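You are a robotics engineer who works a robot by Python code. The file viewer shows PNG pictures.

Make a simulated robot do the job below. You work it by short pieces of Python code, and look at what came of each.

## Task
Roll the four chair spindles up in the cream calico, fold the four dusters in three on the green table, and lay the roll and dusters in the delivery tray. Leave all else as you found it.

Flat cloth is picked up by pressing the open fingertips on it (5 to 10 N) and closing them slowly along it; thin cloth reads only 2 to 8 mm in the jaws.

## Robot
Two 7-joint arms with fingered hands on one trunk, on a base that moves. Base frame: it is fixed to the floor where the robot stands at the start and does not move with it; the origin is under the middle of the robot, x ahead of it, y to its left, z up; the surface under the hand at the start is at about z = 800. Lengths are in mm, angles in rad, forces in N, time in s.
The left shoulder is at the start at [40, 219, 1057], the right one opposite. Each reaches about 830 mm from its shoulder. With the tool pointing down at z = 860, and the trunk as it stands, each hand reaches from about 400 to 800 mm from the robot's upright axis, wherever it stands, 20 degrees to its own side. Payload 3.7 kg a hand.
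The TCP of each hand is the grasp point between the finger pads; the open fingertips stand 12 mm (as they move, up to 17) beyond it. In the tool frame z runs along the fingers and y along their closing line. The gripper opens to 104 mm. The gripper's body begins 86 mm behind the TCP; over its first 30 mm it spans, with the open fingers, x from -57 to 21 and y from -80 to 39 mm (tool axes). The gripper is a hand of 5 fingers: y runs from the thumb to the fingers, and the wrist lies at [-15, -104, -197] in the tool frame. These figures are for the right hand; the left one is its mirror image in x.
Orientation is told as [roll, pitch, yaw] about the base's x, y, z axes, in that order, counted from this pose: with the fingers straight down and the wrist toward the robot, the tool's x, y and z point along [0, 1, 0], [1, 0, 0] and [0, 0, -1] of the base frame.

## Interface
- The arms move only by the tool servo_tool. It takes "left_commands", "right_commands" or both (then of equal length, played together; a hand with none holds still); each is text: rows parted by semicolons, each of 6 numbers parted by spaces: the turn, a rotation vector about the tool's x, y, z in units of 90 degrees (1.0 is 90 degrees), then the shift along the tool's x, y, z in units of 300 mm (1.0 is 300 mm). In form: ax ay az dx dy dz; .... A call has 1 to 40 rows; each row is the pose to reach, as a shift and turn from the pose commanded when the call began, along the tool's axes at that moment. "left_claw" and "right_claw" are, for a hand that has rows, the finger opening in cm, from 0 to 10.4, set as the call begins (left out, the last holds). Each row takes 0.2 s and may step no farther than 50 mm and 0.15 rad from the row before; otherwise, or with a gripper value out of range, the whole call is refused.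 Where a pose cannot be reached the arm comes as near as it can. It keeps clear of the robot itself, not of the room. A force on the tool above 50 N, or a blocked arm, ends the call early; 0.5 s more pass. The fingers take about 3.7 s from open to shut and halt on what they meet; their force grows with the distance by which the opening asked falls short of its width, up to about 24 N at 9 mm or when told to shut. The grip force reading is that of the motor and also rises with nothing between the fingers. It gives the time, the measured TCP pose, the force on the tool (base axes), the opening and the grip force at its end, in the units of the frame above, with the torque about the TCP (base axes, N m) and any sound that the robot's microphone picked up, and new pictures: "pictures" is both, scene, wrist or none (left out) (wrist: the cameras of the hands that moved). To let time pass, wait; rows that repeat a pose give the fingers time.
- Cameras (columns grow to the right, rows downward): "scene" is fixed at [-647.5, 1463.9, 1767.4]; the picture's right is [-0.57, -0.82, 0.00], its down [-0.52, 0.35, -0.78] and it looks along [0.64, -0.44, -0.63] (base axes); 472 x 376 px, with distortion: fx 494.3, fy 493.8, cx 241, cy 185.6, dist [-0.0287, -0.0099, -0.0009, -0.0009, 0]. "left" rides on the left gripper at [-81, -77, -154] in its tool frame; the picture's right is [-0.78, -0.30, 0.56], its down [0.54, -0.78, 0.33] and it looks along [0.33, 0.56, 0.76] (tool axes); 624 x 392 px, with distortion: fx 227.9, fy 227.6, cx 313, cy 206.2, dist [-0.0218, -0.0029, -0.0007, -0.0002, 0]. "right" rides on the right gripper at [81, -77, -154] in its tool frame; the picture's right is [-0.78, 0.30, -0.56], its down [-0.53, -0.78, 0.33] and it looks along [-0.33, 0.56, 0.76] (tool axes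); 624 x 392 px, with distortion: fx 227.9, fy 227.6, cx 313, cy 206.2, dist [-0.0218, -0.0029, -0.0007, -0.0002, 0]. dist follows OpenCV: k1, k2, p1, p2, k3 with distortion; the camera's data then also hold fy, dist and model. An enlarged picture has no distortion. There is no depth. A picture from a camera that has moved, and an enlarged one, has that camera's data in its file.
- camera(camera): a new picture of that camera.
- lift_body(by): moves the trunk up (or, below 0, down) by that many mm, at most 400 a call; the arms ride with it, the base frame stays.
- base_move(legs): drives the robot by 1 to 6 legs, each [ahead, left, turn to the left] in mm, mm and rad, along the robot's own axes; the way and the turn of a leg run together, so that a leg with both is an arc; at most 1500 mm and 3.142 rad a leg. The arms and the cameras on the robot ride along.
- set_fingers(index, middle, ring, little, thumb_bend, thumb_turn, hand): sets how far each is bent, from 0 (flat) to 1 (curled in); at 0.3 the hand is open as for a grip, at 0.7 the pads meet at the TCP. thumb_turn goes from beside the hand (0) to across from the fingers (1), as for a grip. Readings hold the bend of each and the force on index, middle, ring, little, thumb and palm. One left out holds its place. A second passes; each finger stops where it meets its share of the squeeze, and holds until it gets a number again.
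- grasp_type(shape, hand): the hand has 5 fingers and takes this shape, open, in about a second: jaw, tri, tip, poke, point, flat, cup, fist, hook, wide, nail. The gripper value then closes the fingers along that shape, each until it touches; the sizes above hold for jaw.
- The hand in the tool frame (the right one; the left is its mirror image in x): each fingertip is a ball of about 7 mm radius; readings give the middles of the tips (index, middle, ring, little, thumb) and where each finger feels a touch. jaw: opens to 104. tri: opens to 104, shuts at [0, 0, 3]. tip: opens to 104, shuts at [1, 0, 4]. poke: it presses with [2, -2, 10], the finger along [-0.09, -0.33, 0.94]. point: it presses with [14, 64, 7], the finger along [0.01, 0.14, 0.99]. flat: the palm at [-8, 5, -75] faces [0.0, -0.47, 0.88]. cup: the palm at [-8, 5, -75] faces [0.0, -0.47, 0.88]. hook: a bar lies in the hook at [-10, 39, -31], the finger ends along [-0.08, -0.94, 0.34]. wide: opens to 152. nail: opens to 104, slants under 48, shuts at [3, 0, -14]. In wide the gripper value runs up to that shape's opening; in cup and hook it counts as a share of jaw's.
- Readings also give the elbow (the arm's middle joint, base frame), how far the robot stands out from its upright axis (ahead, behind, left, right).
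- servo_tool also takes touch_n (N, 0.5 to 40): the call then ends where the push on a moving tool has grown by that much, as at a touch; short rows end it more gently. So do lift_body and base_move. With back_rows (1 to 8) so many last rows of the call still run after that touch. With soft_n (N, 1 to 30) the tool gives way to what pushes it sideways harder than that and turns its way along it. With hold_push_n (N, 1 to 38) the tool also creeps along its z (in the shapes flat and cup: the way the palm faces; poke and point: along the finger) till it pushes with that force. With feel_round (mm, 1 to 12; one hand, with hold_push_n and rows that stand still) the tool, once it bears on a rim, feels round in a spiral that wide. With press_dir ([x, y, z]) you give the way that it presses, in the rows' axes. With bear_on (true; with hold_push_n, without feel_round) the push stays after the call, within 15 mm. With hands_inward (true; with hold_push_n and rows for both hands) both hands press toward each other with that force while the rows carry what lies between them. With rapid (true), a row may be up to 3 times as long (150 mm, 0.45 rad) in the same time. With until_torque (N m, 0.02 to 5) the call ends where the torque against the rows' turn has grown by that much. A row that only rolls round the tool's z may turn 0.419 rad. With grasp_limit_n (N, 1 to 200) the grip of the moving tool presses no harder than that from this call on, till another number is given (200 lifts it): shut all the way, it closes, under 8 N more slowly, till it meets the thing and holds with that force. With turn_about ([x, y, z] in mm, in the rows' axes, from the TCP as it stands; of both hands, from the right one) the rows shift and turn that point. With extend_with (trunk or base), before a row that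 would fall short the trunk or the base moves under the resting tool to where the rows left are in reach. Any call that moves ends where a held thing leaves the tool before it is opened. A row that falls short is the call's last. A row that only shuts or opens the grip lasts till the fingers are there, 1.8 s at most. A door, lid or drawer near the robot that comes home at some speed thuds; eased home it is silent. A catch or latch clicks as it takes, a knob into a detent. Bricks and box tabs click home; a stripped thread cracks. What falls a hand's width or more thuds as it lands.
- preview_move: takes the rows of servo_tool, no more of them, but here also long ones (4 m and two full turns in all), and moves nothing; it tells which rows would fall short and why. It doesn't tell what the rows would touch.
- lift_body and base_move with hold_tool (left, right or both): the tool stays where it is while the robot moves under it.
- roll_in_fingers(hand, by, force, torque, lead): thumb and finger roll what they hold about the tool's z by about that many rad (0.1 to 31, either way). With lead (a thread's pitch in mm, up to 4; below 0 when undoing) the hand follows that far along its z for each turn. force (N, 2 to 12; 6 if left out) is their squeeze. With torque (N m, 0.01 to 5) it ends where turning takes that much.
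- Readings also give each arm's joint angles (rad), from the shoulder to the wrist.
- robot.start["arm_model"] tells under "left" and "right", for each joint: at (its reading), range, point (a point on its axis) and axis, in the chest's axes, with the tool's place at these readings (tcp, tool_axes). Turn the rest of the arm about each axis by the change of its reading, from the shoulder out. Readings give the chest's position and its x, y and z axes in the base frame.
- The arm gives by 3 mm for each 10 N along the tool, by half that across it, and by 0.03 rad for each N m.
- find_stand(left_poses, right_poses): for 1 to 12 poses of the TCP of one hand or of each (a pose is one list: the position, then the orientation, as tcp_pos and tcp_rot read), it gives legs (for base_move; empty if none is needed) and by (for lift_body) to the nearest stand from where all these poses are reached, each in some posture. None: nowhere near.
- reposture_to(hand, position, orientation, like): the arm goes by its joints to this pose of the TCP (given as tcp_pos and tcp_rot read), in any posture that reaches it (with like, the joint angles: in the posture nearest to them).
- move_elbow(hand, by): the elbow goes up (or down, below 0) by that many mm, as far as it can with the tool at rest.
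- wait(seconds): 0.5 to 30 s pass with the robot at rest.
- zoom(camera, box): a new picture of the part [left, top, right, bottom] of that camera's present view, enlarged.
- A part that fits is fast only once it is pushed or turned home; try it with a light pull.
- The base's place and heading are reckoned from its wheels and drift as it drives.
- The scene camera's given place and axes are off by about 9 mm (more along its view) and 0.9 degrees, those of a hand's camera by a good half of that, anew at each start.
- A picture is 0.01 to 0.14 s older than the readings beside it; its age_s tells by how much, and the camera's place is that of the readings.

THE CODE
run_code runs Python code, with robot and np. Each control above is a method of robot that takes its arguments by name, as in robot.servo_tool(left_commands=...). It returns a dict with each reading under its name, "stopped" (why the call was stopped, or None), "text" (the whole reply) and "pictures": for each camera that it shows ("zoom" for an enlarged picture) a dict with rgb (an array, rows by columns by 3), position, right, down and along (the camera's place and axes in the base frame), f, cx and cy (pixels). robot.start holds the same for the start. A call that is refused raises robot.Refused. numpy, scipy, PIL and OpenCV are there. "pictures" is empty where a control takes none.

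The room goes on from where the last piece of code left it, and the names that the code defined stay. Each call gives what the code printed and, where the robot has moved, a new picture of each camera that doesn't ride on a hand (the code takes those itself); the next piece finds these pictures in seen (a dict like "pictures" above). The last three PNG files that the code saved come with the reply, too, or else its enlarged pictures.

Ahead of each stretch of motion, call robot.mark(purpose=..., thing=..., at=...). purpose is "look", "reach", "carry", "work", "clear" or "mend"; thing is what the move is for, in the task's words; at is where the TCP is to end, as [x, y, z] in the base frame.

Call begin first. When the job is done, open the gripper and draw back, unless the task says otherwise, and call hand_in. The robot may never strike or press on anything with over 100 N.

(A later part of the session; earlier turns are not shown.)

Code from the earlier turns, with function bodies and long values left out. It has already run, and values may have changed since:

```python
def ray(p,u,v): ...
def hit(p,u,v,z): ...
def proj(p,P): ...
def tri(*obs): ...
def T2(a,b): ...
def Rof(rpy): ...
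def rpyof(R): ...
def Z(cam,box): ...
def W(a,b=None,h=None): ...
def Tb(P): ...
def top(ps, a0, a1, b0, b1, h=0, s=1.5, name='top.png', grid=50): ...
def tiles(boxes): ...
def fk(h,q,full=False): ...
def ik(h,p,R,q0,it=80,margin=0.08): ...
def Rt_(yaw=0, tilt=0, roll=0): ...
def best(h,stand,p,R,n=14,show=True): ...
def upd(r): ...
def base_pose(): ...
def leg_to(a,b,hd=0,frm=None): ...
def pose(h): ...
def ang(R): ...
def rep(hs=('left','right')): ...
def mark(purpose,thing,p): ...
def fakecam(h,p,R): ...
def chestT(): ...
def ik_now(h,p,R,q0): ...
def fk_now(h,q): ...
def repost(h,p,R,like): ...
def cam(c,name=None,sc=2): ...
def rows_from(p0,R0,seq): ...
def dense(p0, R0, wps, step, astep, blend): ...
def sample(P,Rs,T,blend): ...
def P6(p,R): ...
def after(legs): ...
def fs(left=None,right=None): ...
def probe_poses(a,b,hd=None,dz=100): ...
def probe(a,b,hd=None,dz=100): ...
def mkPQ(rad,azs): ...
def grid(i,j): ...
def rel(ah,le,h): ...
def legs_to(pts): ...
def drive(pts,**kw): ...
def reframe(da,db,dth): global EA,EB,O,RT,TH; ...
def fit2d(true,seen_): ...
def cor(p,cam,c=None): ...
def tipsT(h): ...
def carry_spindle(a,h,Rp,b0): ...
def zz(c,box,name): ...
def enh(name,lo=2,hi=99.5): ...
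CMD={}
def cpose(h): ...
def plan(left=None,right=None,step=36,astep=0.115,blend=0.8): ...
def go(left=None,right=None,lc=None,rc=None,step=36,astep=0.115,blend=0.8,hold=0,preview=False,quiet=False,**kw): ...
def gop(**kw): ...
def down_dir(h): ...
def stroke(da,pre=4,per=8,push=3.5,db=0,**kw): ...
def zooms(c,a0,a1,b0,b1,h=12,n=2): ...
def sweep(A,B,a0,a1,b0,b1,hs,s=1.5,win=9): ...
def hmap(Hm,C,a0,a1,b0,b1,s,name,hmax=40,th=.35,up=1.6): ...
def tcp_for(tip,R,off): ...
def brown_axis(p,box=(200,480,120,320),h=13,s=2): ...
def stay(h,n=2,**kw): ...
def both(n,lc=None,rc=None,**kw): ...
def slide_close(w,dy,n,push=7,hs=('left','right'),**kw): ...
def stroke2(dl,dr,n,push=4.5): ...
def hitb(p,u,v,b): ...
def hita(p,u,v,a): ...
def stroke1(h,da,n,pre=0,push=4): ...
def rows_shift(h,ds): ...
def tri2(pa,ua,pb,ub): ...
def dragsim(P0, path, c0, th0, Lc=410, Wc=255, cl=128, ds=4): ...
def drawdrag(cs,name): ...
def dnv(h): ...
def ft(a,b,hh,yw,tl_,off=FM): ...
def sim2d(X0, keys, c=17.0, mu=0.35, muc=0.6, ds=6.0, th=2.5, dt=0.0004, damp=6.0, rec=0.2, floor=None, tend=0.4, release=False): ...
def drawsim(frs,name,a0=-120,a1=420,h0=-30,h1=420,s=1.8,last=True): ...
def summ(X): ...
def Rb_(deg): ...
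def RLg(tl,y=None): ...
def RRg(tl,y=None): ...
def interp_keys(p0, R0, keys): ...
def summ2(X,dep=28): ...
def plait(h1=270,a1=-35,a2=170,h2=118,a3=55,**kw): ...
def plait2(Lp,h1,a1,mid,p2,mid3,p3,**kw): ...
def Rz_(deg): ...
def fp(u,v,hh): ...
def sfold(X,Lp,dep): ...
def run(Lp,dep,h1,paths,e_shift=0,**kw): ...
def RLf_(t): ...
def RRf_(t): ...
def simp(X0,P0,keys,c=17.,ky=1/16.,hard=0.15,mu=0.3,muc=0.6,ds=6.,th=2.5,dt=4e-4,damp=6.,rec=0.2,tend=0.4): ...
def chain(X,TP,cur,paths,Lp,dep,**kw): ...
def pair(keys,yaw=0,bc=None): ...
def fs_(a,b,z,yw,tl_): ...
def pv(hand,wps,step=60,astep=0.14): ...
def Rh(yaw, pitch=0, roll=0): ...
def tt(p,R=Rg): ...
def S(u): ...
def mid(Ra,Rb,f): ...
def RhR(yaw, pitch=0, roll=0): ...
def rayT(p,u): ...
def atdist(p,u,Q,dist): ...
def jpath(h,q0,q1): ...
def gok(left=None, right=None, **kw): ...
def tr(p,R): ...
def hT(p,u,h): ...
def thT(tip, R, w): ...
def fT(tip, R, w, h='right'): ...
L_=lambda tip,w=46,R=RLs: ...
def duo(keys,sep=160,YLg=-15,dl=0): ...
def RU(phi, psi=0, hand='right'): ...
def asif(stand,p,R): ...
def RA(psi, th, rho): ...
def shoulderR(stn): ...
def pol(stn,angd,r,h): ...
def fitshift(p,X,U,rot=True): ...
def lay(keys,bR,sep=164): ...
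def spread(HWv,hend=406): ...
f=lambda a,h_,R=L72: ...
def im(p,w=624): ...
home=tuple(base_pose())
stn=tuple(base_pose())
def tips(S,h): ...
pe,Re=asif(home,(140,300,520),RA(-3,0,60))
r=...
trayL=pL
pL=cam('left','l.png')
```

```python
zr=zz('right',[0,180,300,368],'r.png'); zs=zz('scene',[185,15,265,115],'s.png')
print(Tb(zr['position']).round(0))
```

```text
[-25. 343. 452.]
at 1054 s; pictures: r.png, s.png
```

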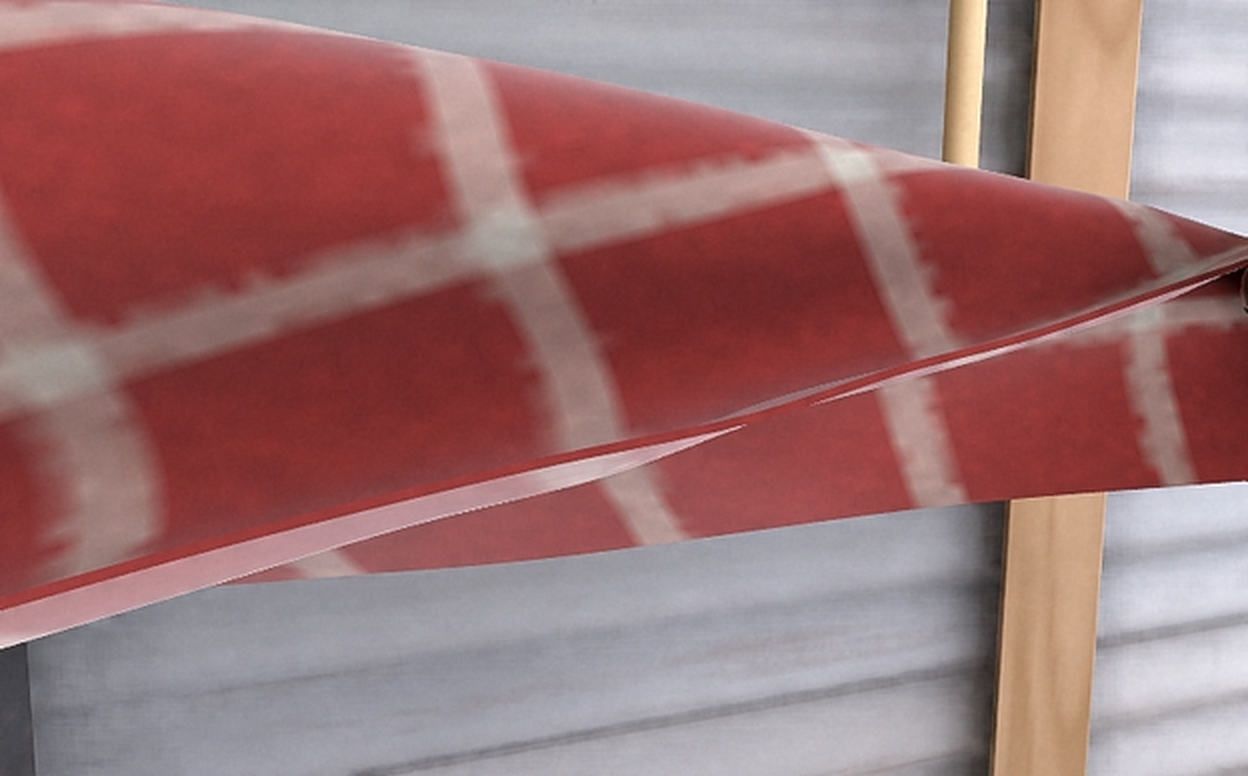

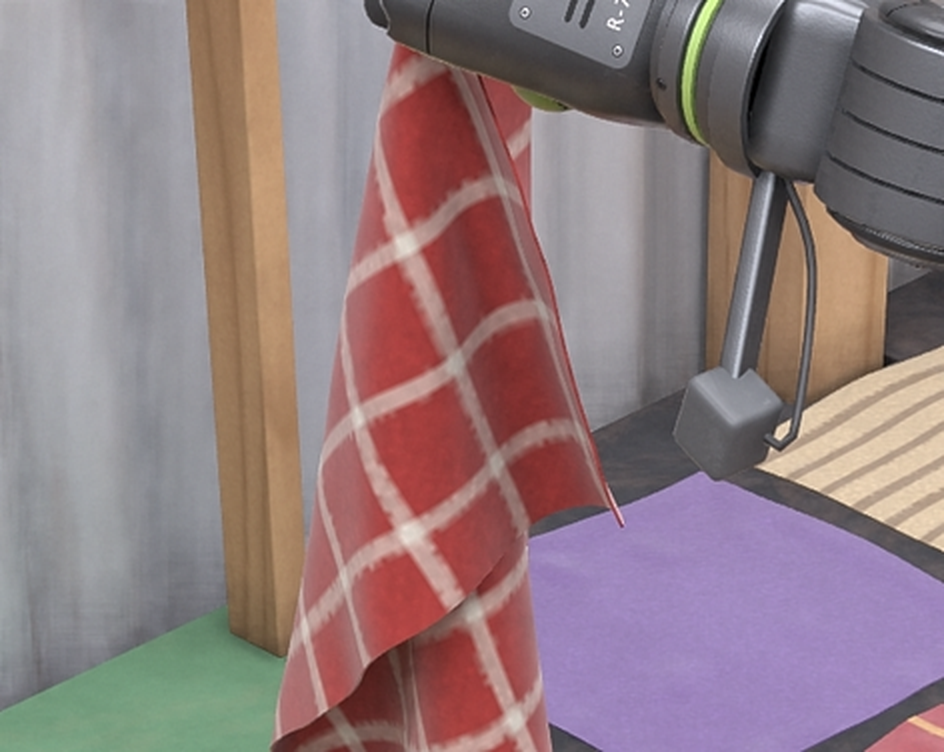

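```python
zs2=zz('scene',[175,10,285,160],'s.png')
thp=tipsT('left')[4]; off=np.array([307,598])-proj(zs2,W(thp)[None])[0]*2; print('off',off)
for nm,ur,us in (('s3c2',(850,163),(402,187)),('s2c2',(500,240),(437,266)),('s1c2',(55,368),(466,333)),('hem s2',(560,465),(499,228)),('hem s1',(0,610),(521,310))):
    X,e=tri2(zr,ur,zs2,np.array(us)-off); print(nm,X,e,np.linalg.norm(X-pose('right')[0]).round())
print([hita(zs2,(548-off[0])/2,(378-off[1])/2,a).round(0) for a in (60,80,100,120)])
```

```text
off [-26.72428257   0.7124195 ]
s3c2 [129. 310. 439.] 9.6 83.0
s2c2 [107. 305. 402.] 7.6 123.0
s1c2 [ 94. 298. 370.] 2.1 157.0
hem s2 [ 88. 282. 418.] 14.6 115.0
hem s1 [ 56. 296. 395.] 3.8 151.0
[array([ 60., 272., 348.]), array([ 80., 250., 332.]), array([100., 228., 316.]), array([120., 206., 301.])]
at 1054 s; pictures: s.png
```

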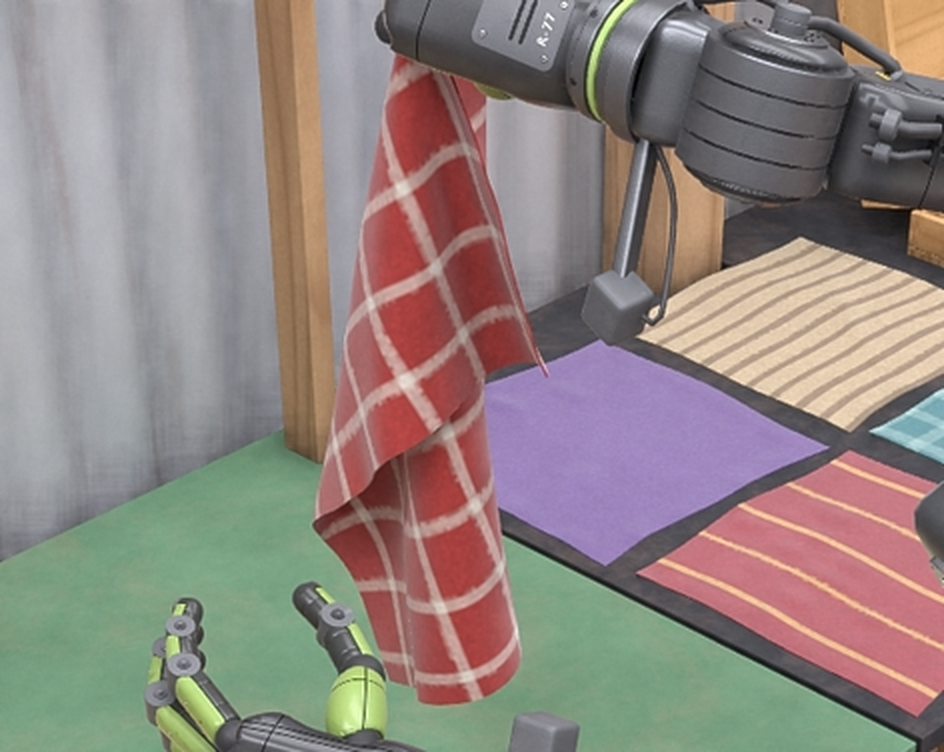

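```python
Rf=Rh(-22,22)
mark('reach','red duster second corner',(-5,330,335))
r=gok(left=[(3,(15,400,315),Rh(-25,20)),(3,(-8,325,335),Rf)],lc=56)
pL=cam('left','l.png'); pR=cam('right','r.png')
zs=zz('scene',[175,10,285,160],'s.png')
```

```text
6 rows ['every row is in reach']
t 1056.1 stopped None base [-450.1  441.8   -6.5] chest 1050.1
  left [ -8.4 325.  334.5] [ 6.810e+01  1.000e-01 -1.121e+02] F [ 1.3 -0.3  4.2] w 54.7 gf 0.1 ff [0.0, 0.0, 0.1, 0.1, 0.0, 0.1] q [ 1.06 -0.21 -1.24  1.86 -1.1  -1.97  2.6 ]
at 1058 s; pictures: scene, l.png, r.png, s.png
```

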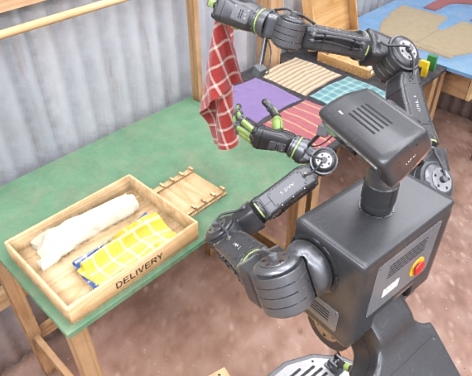

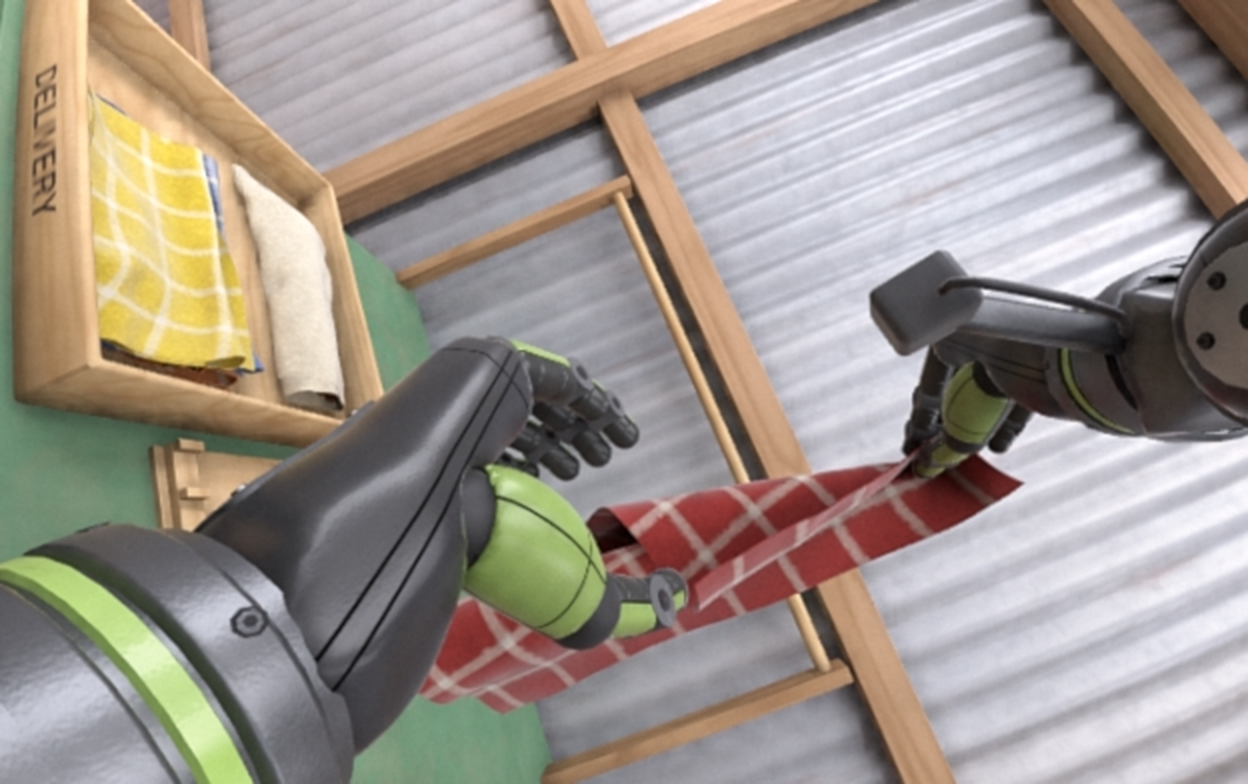

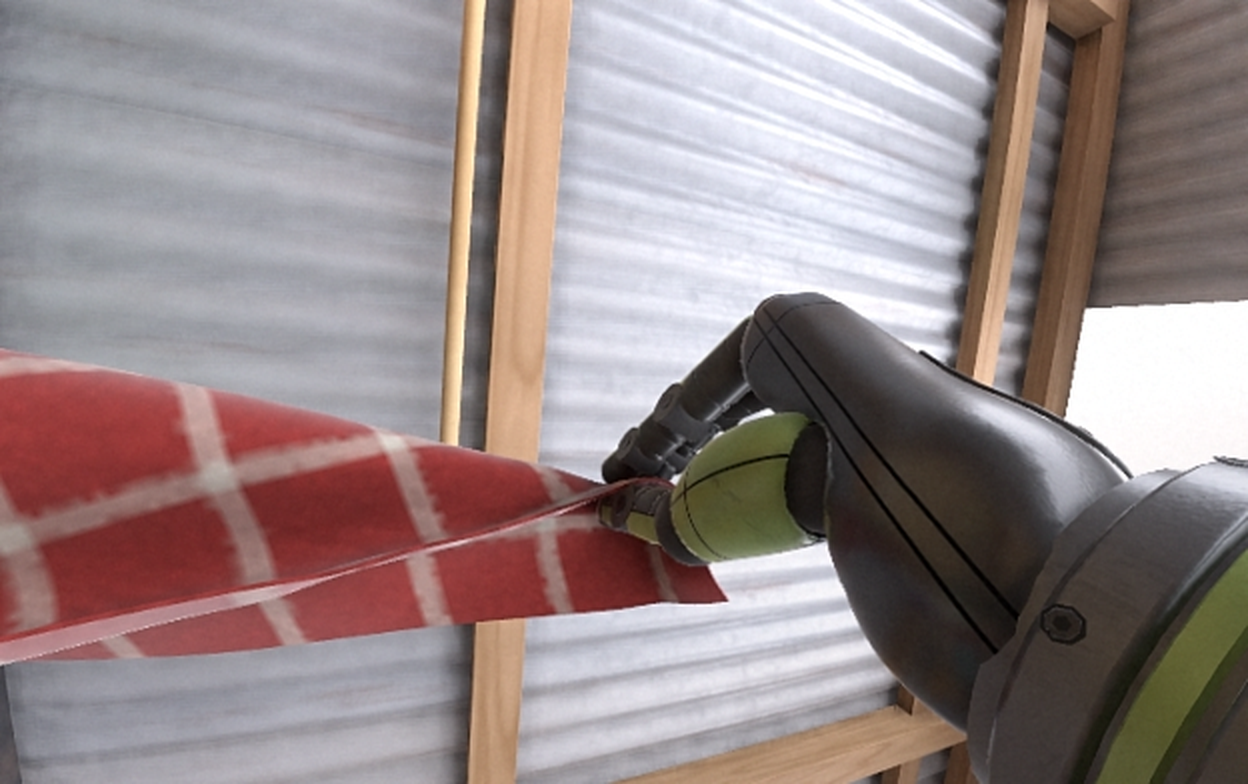

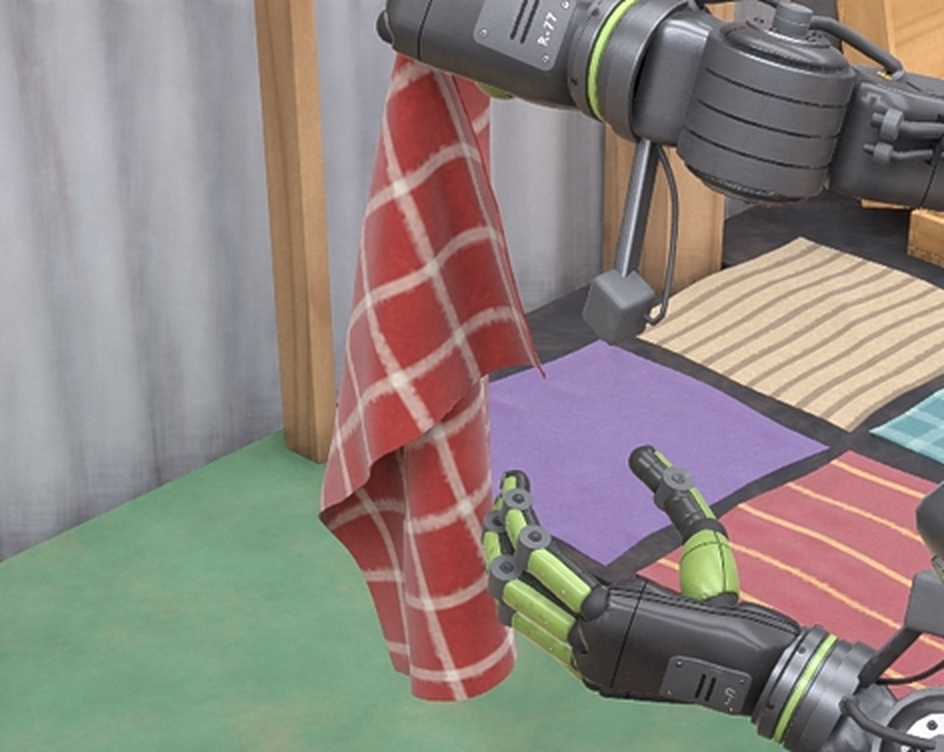

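```python
zl=zz('left',[310,210,490,323],'l.png'); zr=zz('right',[0,180,300,368],'r.png'); zs=zz('scene',[205,50,285,130],'s.png')
```

```text
at 1058 s; pictures: l.png, r.png, s.png
```

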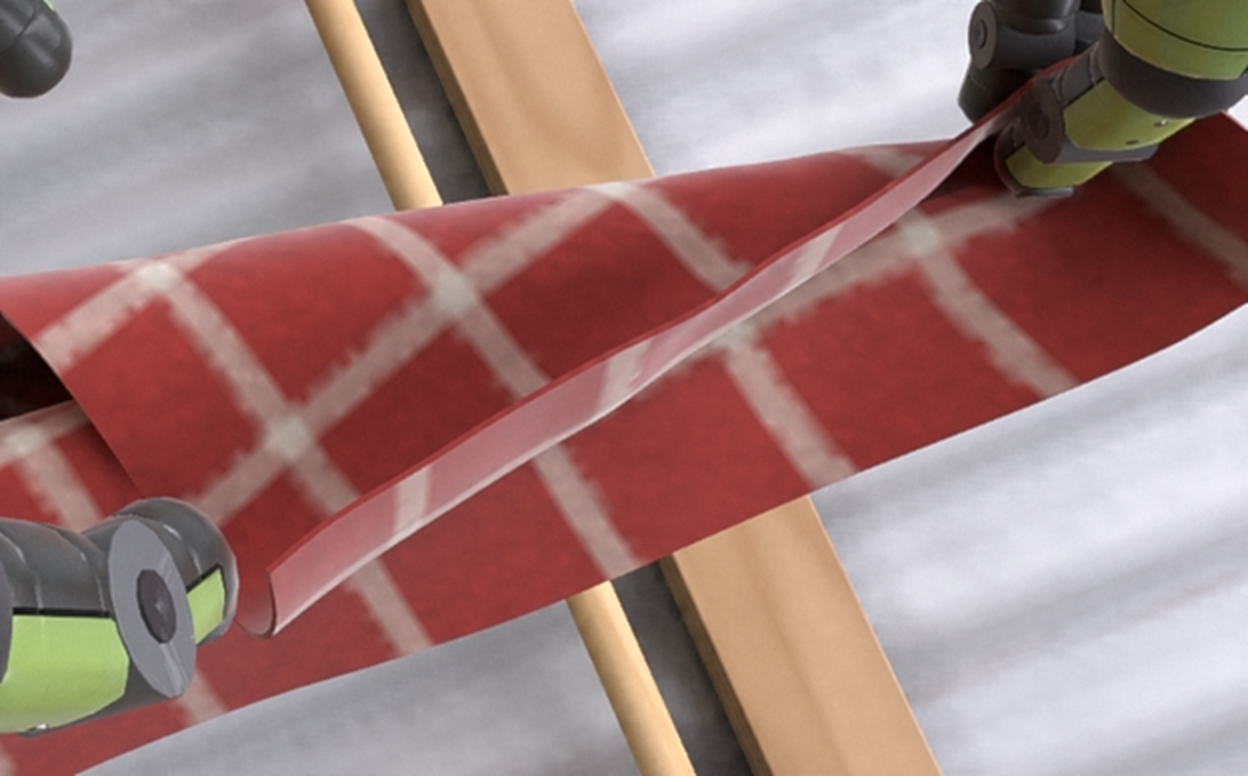

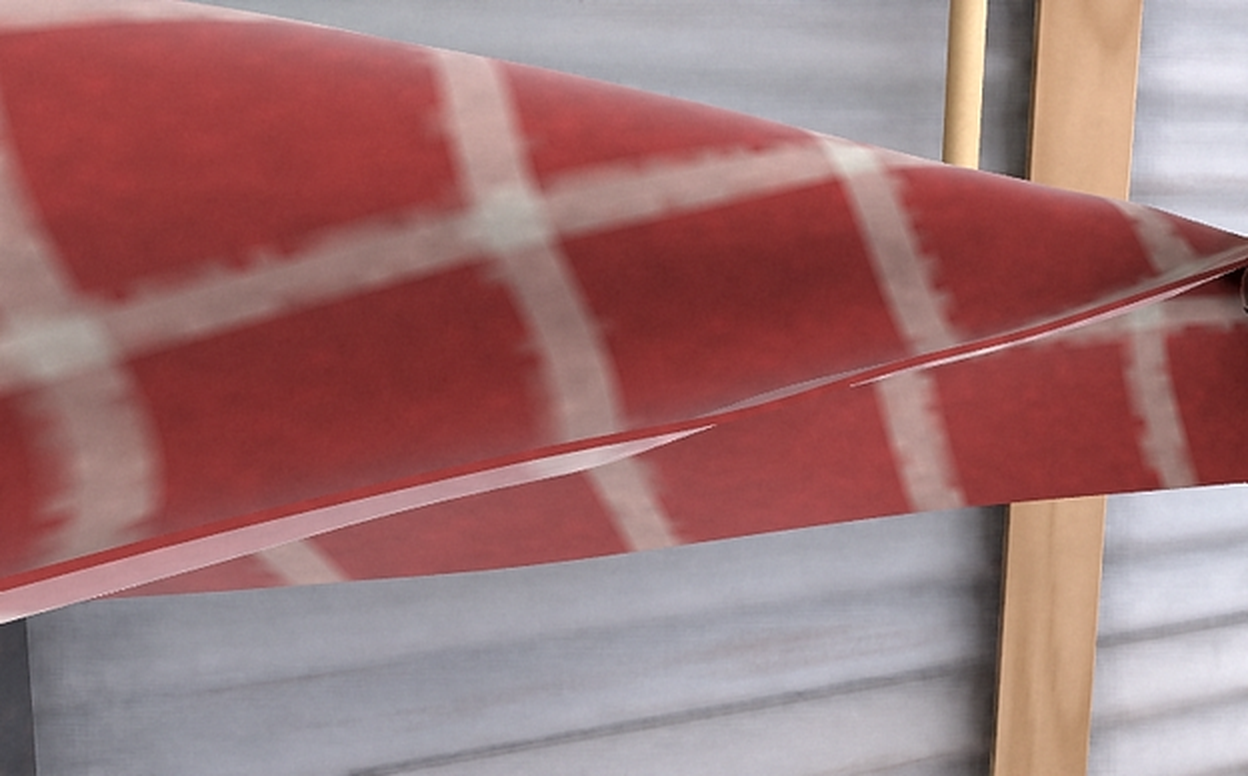

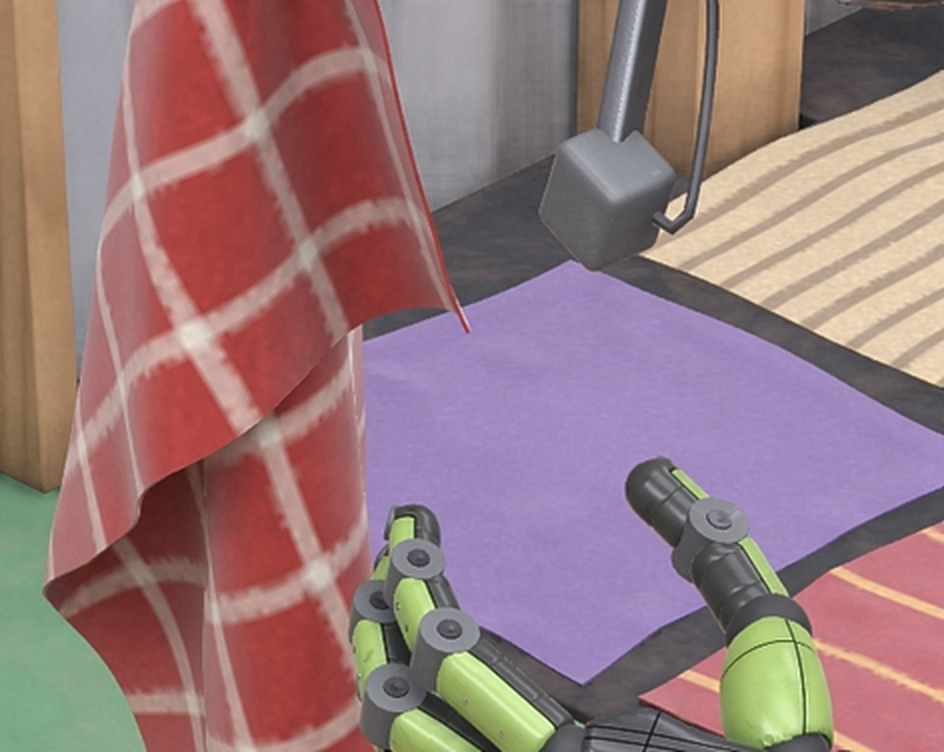

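```python
for nm,ul,ur in (('s1c2',(289,437),(60,348)),('s2c2',(453,292),(507,224)),('s3c2',(615,190),(855,160)),('hem s2',(630,347),(580,450))):
    print(nm,tri2(zl,ul,zr,ur))
X1=tri2(zl,(289,437),zr,(60,348))[0]
off=np.array([308,253])-proj(zs,W(X1)[None])[0]*2; print('off',off, np.array([653,487])-proj(zs,W(tipsT('left')[4])[None])[0]*2)
for nm,ul,us in (('corner',(268,573),(468,332)),('hem s1',(415,470),(428,205)),('hem s2',(630,347),(392,65)),('s1c1',(405,535),(412,208)),('c1 end',(272,632),(445,305)),('s1c3',(157,275),(195,335)),('s2c2',(453,292),(257,127))):
    X,e=tri2(zl,ul,zs,np.array(us)-off); print(nm,X,e,np.linalg.norm(X-pose('right')[0]).round())
```

```text
s1c2 (array([114., 288., 356.]), 7.9)
s2c2 (array([117., 301., 397.]), 8.6)
s3c2 (array([131., 307., 437.]), 9.9)
hem s2 (array([ 87., 283., 415.]), 8.7)
off [-36.96330041  -7.88175505] [-38.89123889  -3.82113149]
corner [ 66. 272. 344.] 2.9 192.0
hem s1 [ 82. 274. 375.] 2.3 157.0
hem s2 [ 89. 279. 418.] 1.1 115.0
s1c1 [ 96. 264. 368.] 2.4 161.0
c1 end [ 87. 259. 340.] 3.0 191.0
s1c3 [123. 323. 344.] 5.1 179.0
s2c2 [121. 298. 397.] 4.2 125.0
at 1058 s; pictures: none, as the robot has not moved
```

```python
Rf=Rh(-30,15)
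mark('reach','red duster second corner',(100,262,368))
r=gok(left=[(3,(48,284,360),Rh(-28,17)),(3,(90,259,368),Rf)],lc=34)
print(tipsT('left').round(0))
zl=zz('left',[260,190,470,323],'l.png'); pR=cam('right','r.png'); zs=zz('scene',[205,50,285,130],'s.png')
```

```text
6 rows ['every row is in reach']
t 1059.9 stopped None base [-450.1  441.8   -6.5] chest 1049.6
  left [ 89.  259.1 368.3] [  59.8    0.3 -104.9] F [ 0.6 -0.3  3.6] w 34.4 gf 0.1 ff [0.1, 0.1, 0.0, 0.0, 0.1, 0.1] q [ 1.43 -0.19 -1.26  1.52 -0.48 -1.82  2.9 ]
[[103. 279. 375.]
 [106. 276. 359.]
 [108. 276. 341.]
 [102. 283. 325.]
 [ 79. 236. 370.]]
at 1060 s; pictures: scene, l.png, r.png, s.png
```

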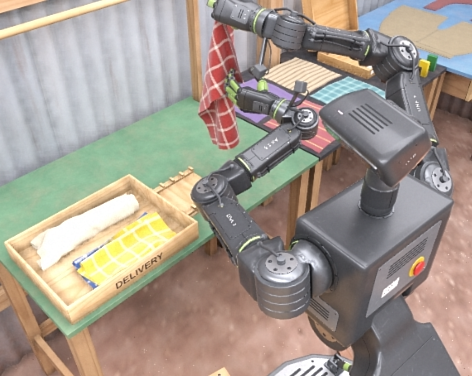

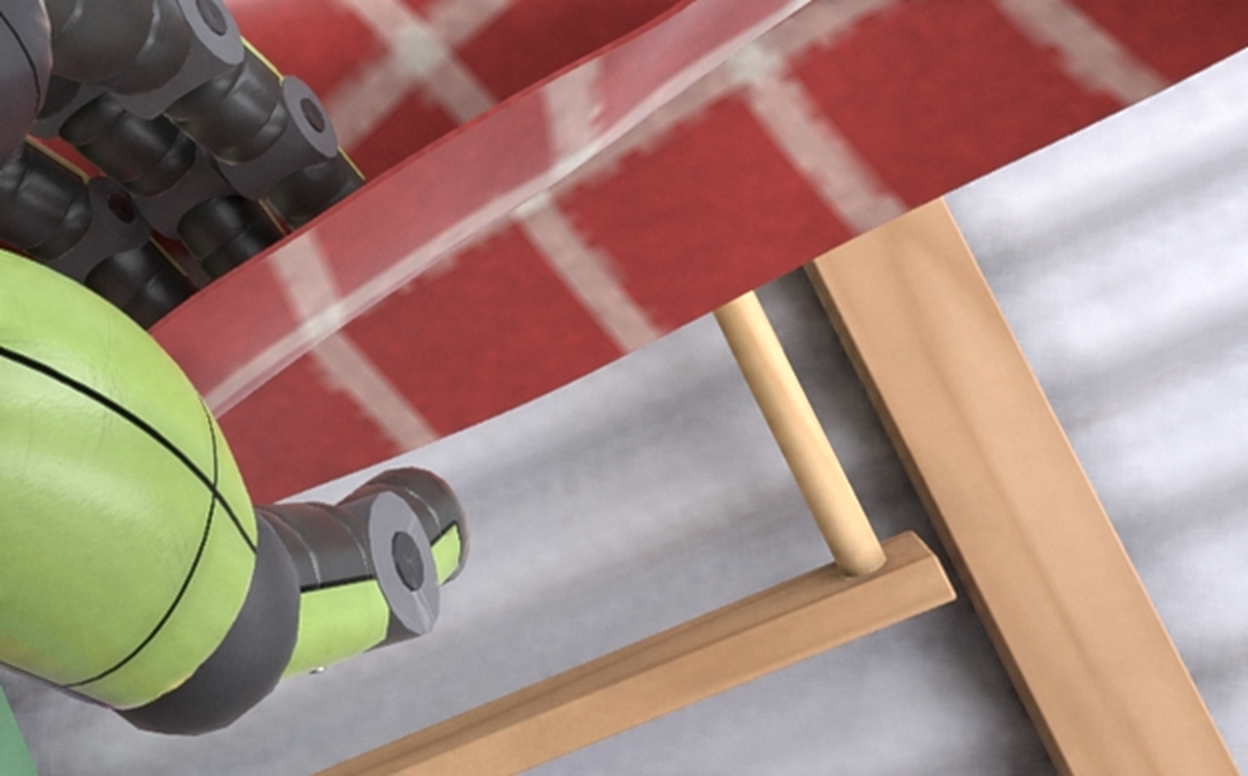

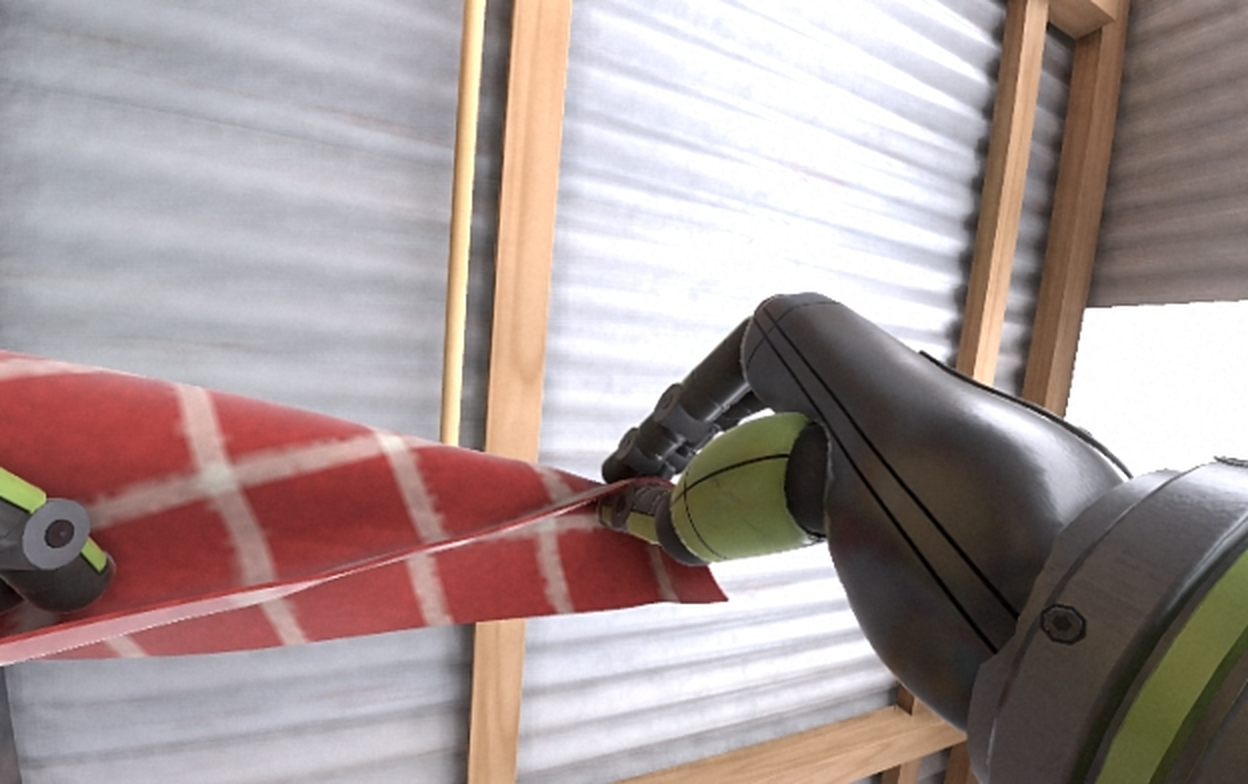

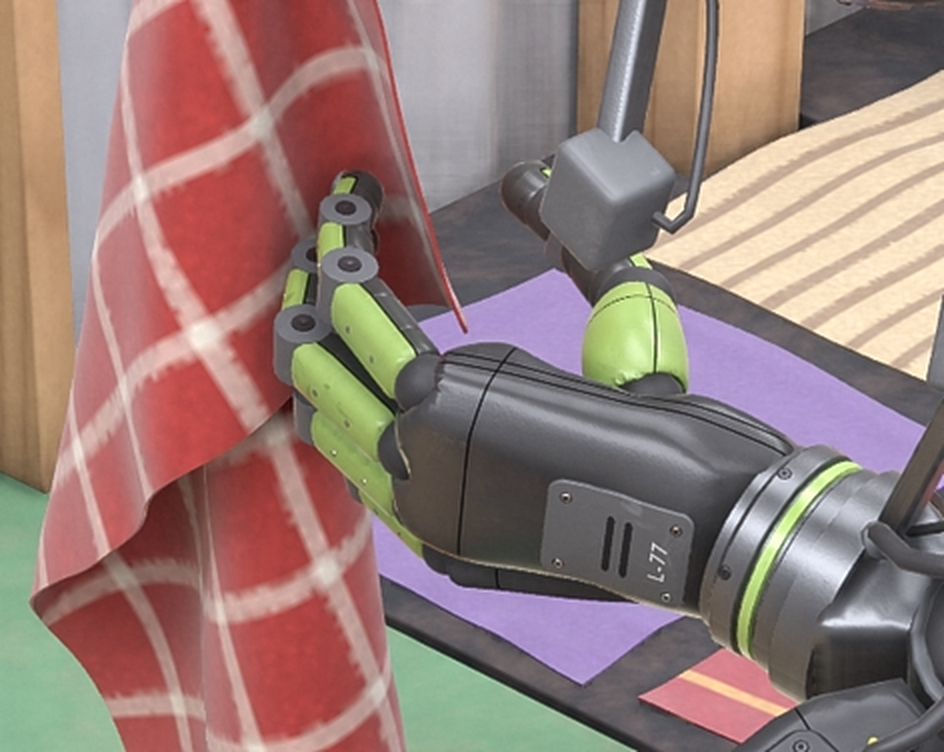

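```python
r=gok(left=[(2,(93,261,368),Rf),(3,(100,262,368),Rf),(4,(100,262,368),Rf)],lc=0,grasp_limit_n=12)
print(np.linalg.norm(pose('left')[0]-pose('right')[0]))
zl=zz('left',[260,190,470,323],'l.png'); pR=cam('right','r.png'); zs=zz('scene',[205,50,285,130],'s.png')
```

```text
9 rows ['every row is in reach']
t 1062.1 stopped None base [-450.1  441.8   -6.5] chest 1049.5
  left [ 99.9 262.3 368.1] [  59.9    0.3 -104.9] F [ 0.8 -0.4  4.3] w 0.0 gf 11.4 ff [0.0, 0.1, 0.1, 0.0, 0.0, 0.1] q [ 1.51 -0.15 -1.35  1.5  -0.36 -1.83  3.  ]
159.9376753613732
at 1062 s; pictures: scene, l.png, r.png, s.png
```

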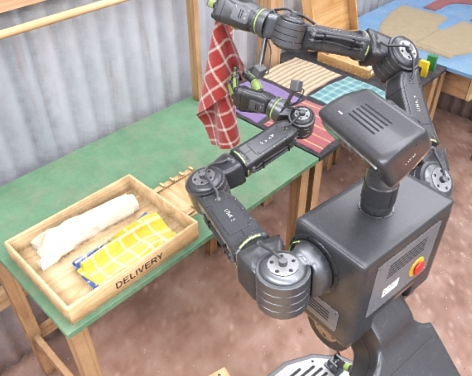

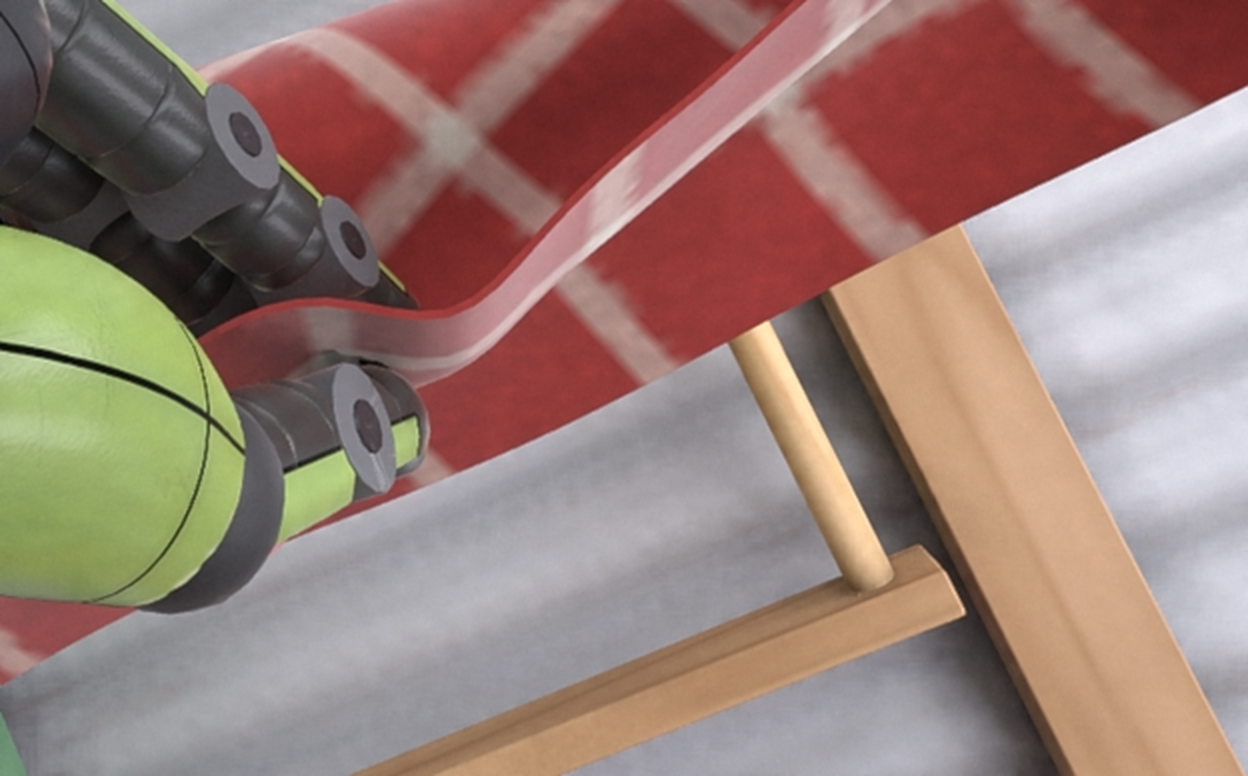

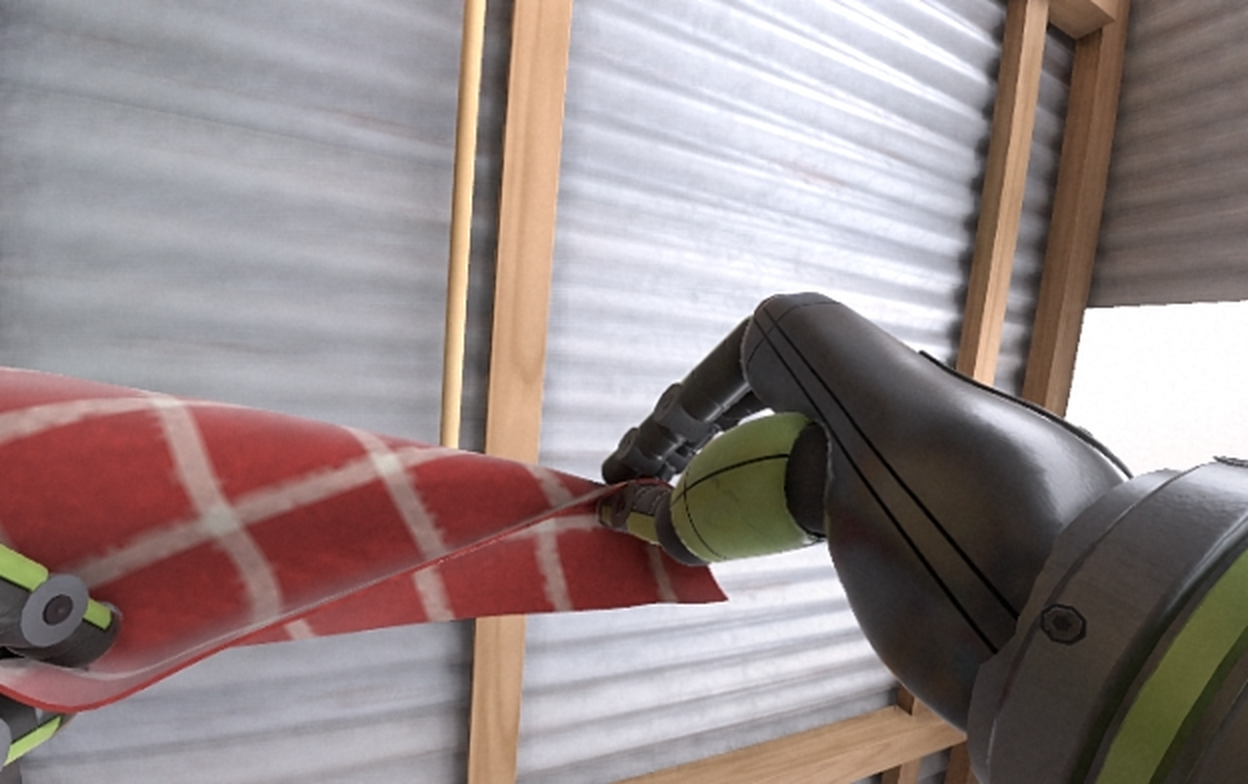

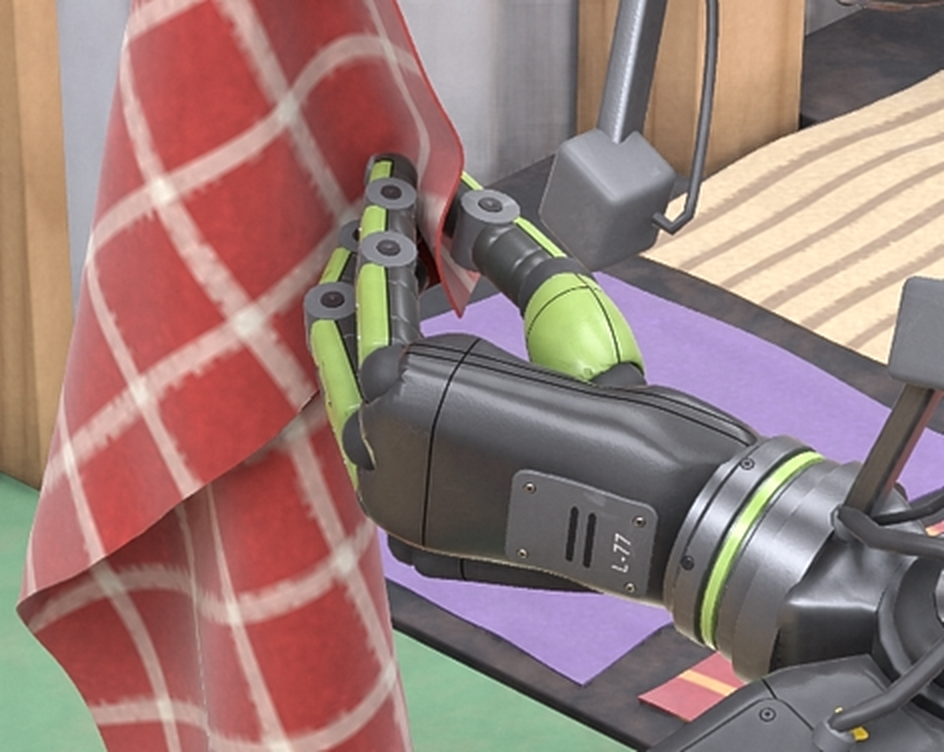

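```python
print(hT(pL,(88,368),60),hT(pL,(331,183),60),hT(pL,(15,400),0),hT(pL,(150,447),0), hT(trayL,(405,292),0), hT(pL,(398,278),0))
top(pL,-60,360,300,960,h=60,s=1.5,name='a.png');
```

```text
[ 18. 520.  60.] [346. 945.  60.] [ 21. 525.   0.] [ 97. 504.   0.] [593. 928.   0.] [613. 955.   0.]
at 1062 s; pictures: a.png
```

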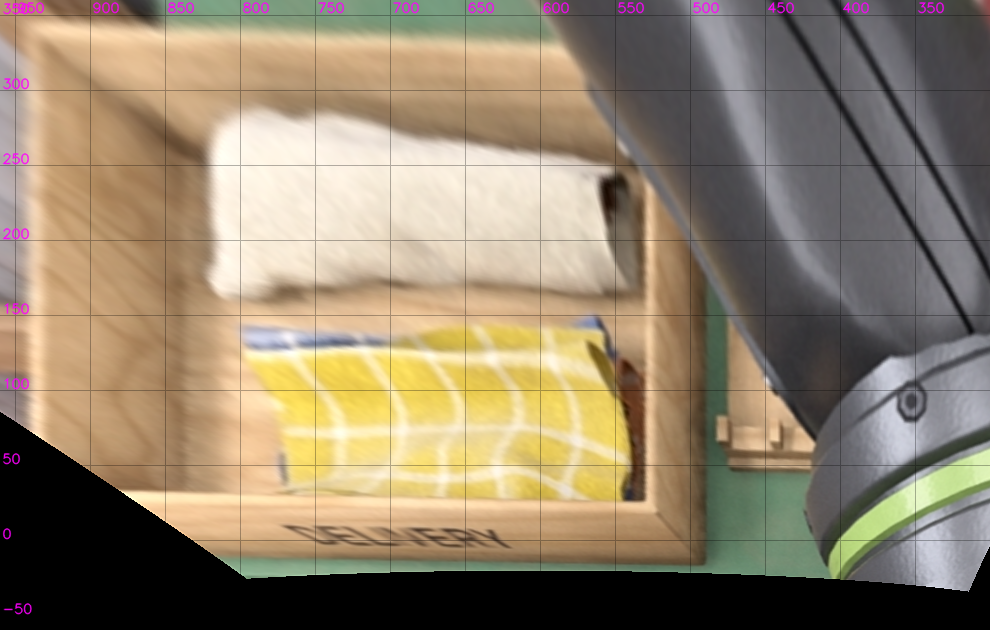

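```python
HW=79; BC=168
pl,Rl=cpose('left');pr,Rr=cpose('right')
M0=(pl+pr)/2; d=pl-pr; ph0=np.degrees(np.arctan2(d[1],-d[2]))
Ls=[];Rs=[]
for f,Mh,da in ((0.25,442,-10),(0.5,440,-3),(0.75,430,0),(1.0,402,0)):
    ph=np.radians(ph0+(90-ph0)*min(1,(f*1.08)**0.7)); M=np.array([M0[0]+(156-M0[0])*f,M0[1]+(BC-M0[1])*f,Mh])
    hw=HW-2 if f<1 else HW
    u=np.array([da,np.sin(ph)*hw,-np.cos(ph)*hw])
    Ls.append((4,M+u,mid(Rl,RLg(48),f)));Rs.append((4,M-u,mid(Rr,RRg(48),f)))
mark('carry','red duster',(156,247,402))
r=gok(left=Ls,right=Rs)
pL=cam('left','l.png'); pR=cam('right','r.png')
zs=zz('scene',[190,40,330,180],'s.png')
```

```text
16 rows ['every row is in reach']
t 1066.0 stopped None base [-450.1  441.8   -6.5] chest 1050.7
  left [155.4 246.9 402.1] [ -3.7  48.7 -27.1] F [-0.3 -0.6  1.5] w 0.0 gf 11.7 ff [0.0, 0.1, 0.1, 0.1, 0.1, 0.0] q [ 1.94  0.14 -1.46  1.42  0.49 -1.03  1.62]
  right [156.4  89.3 402.7] [ 0.9 48.3  7.2] F [-0.2 -0.5  1.6] w 0.0 gf 11.6 ff [0.0, 0.0, 0.0, 0.0, 0.0, 0.1] q [ 1.92  1.02 -1.39  1.57  1.12 -0.67  0.66]
at 1068 s; pictures: scene, l.png, r.png, s.png
```

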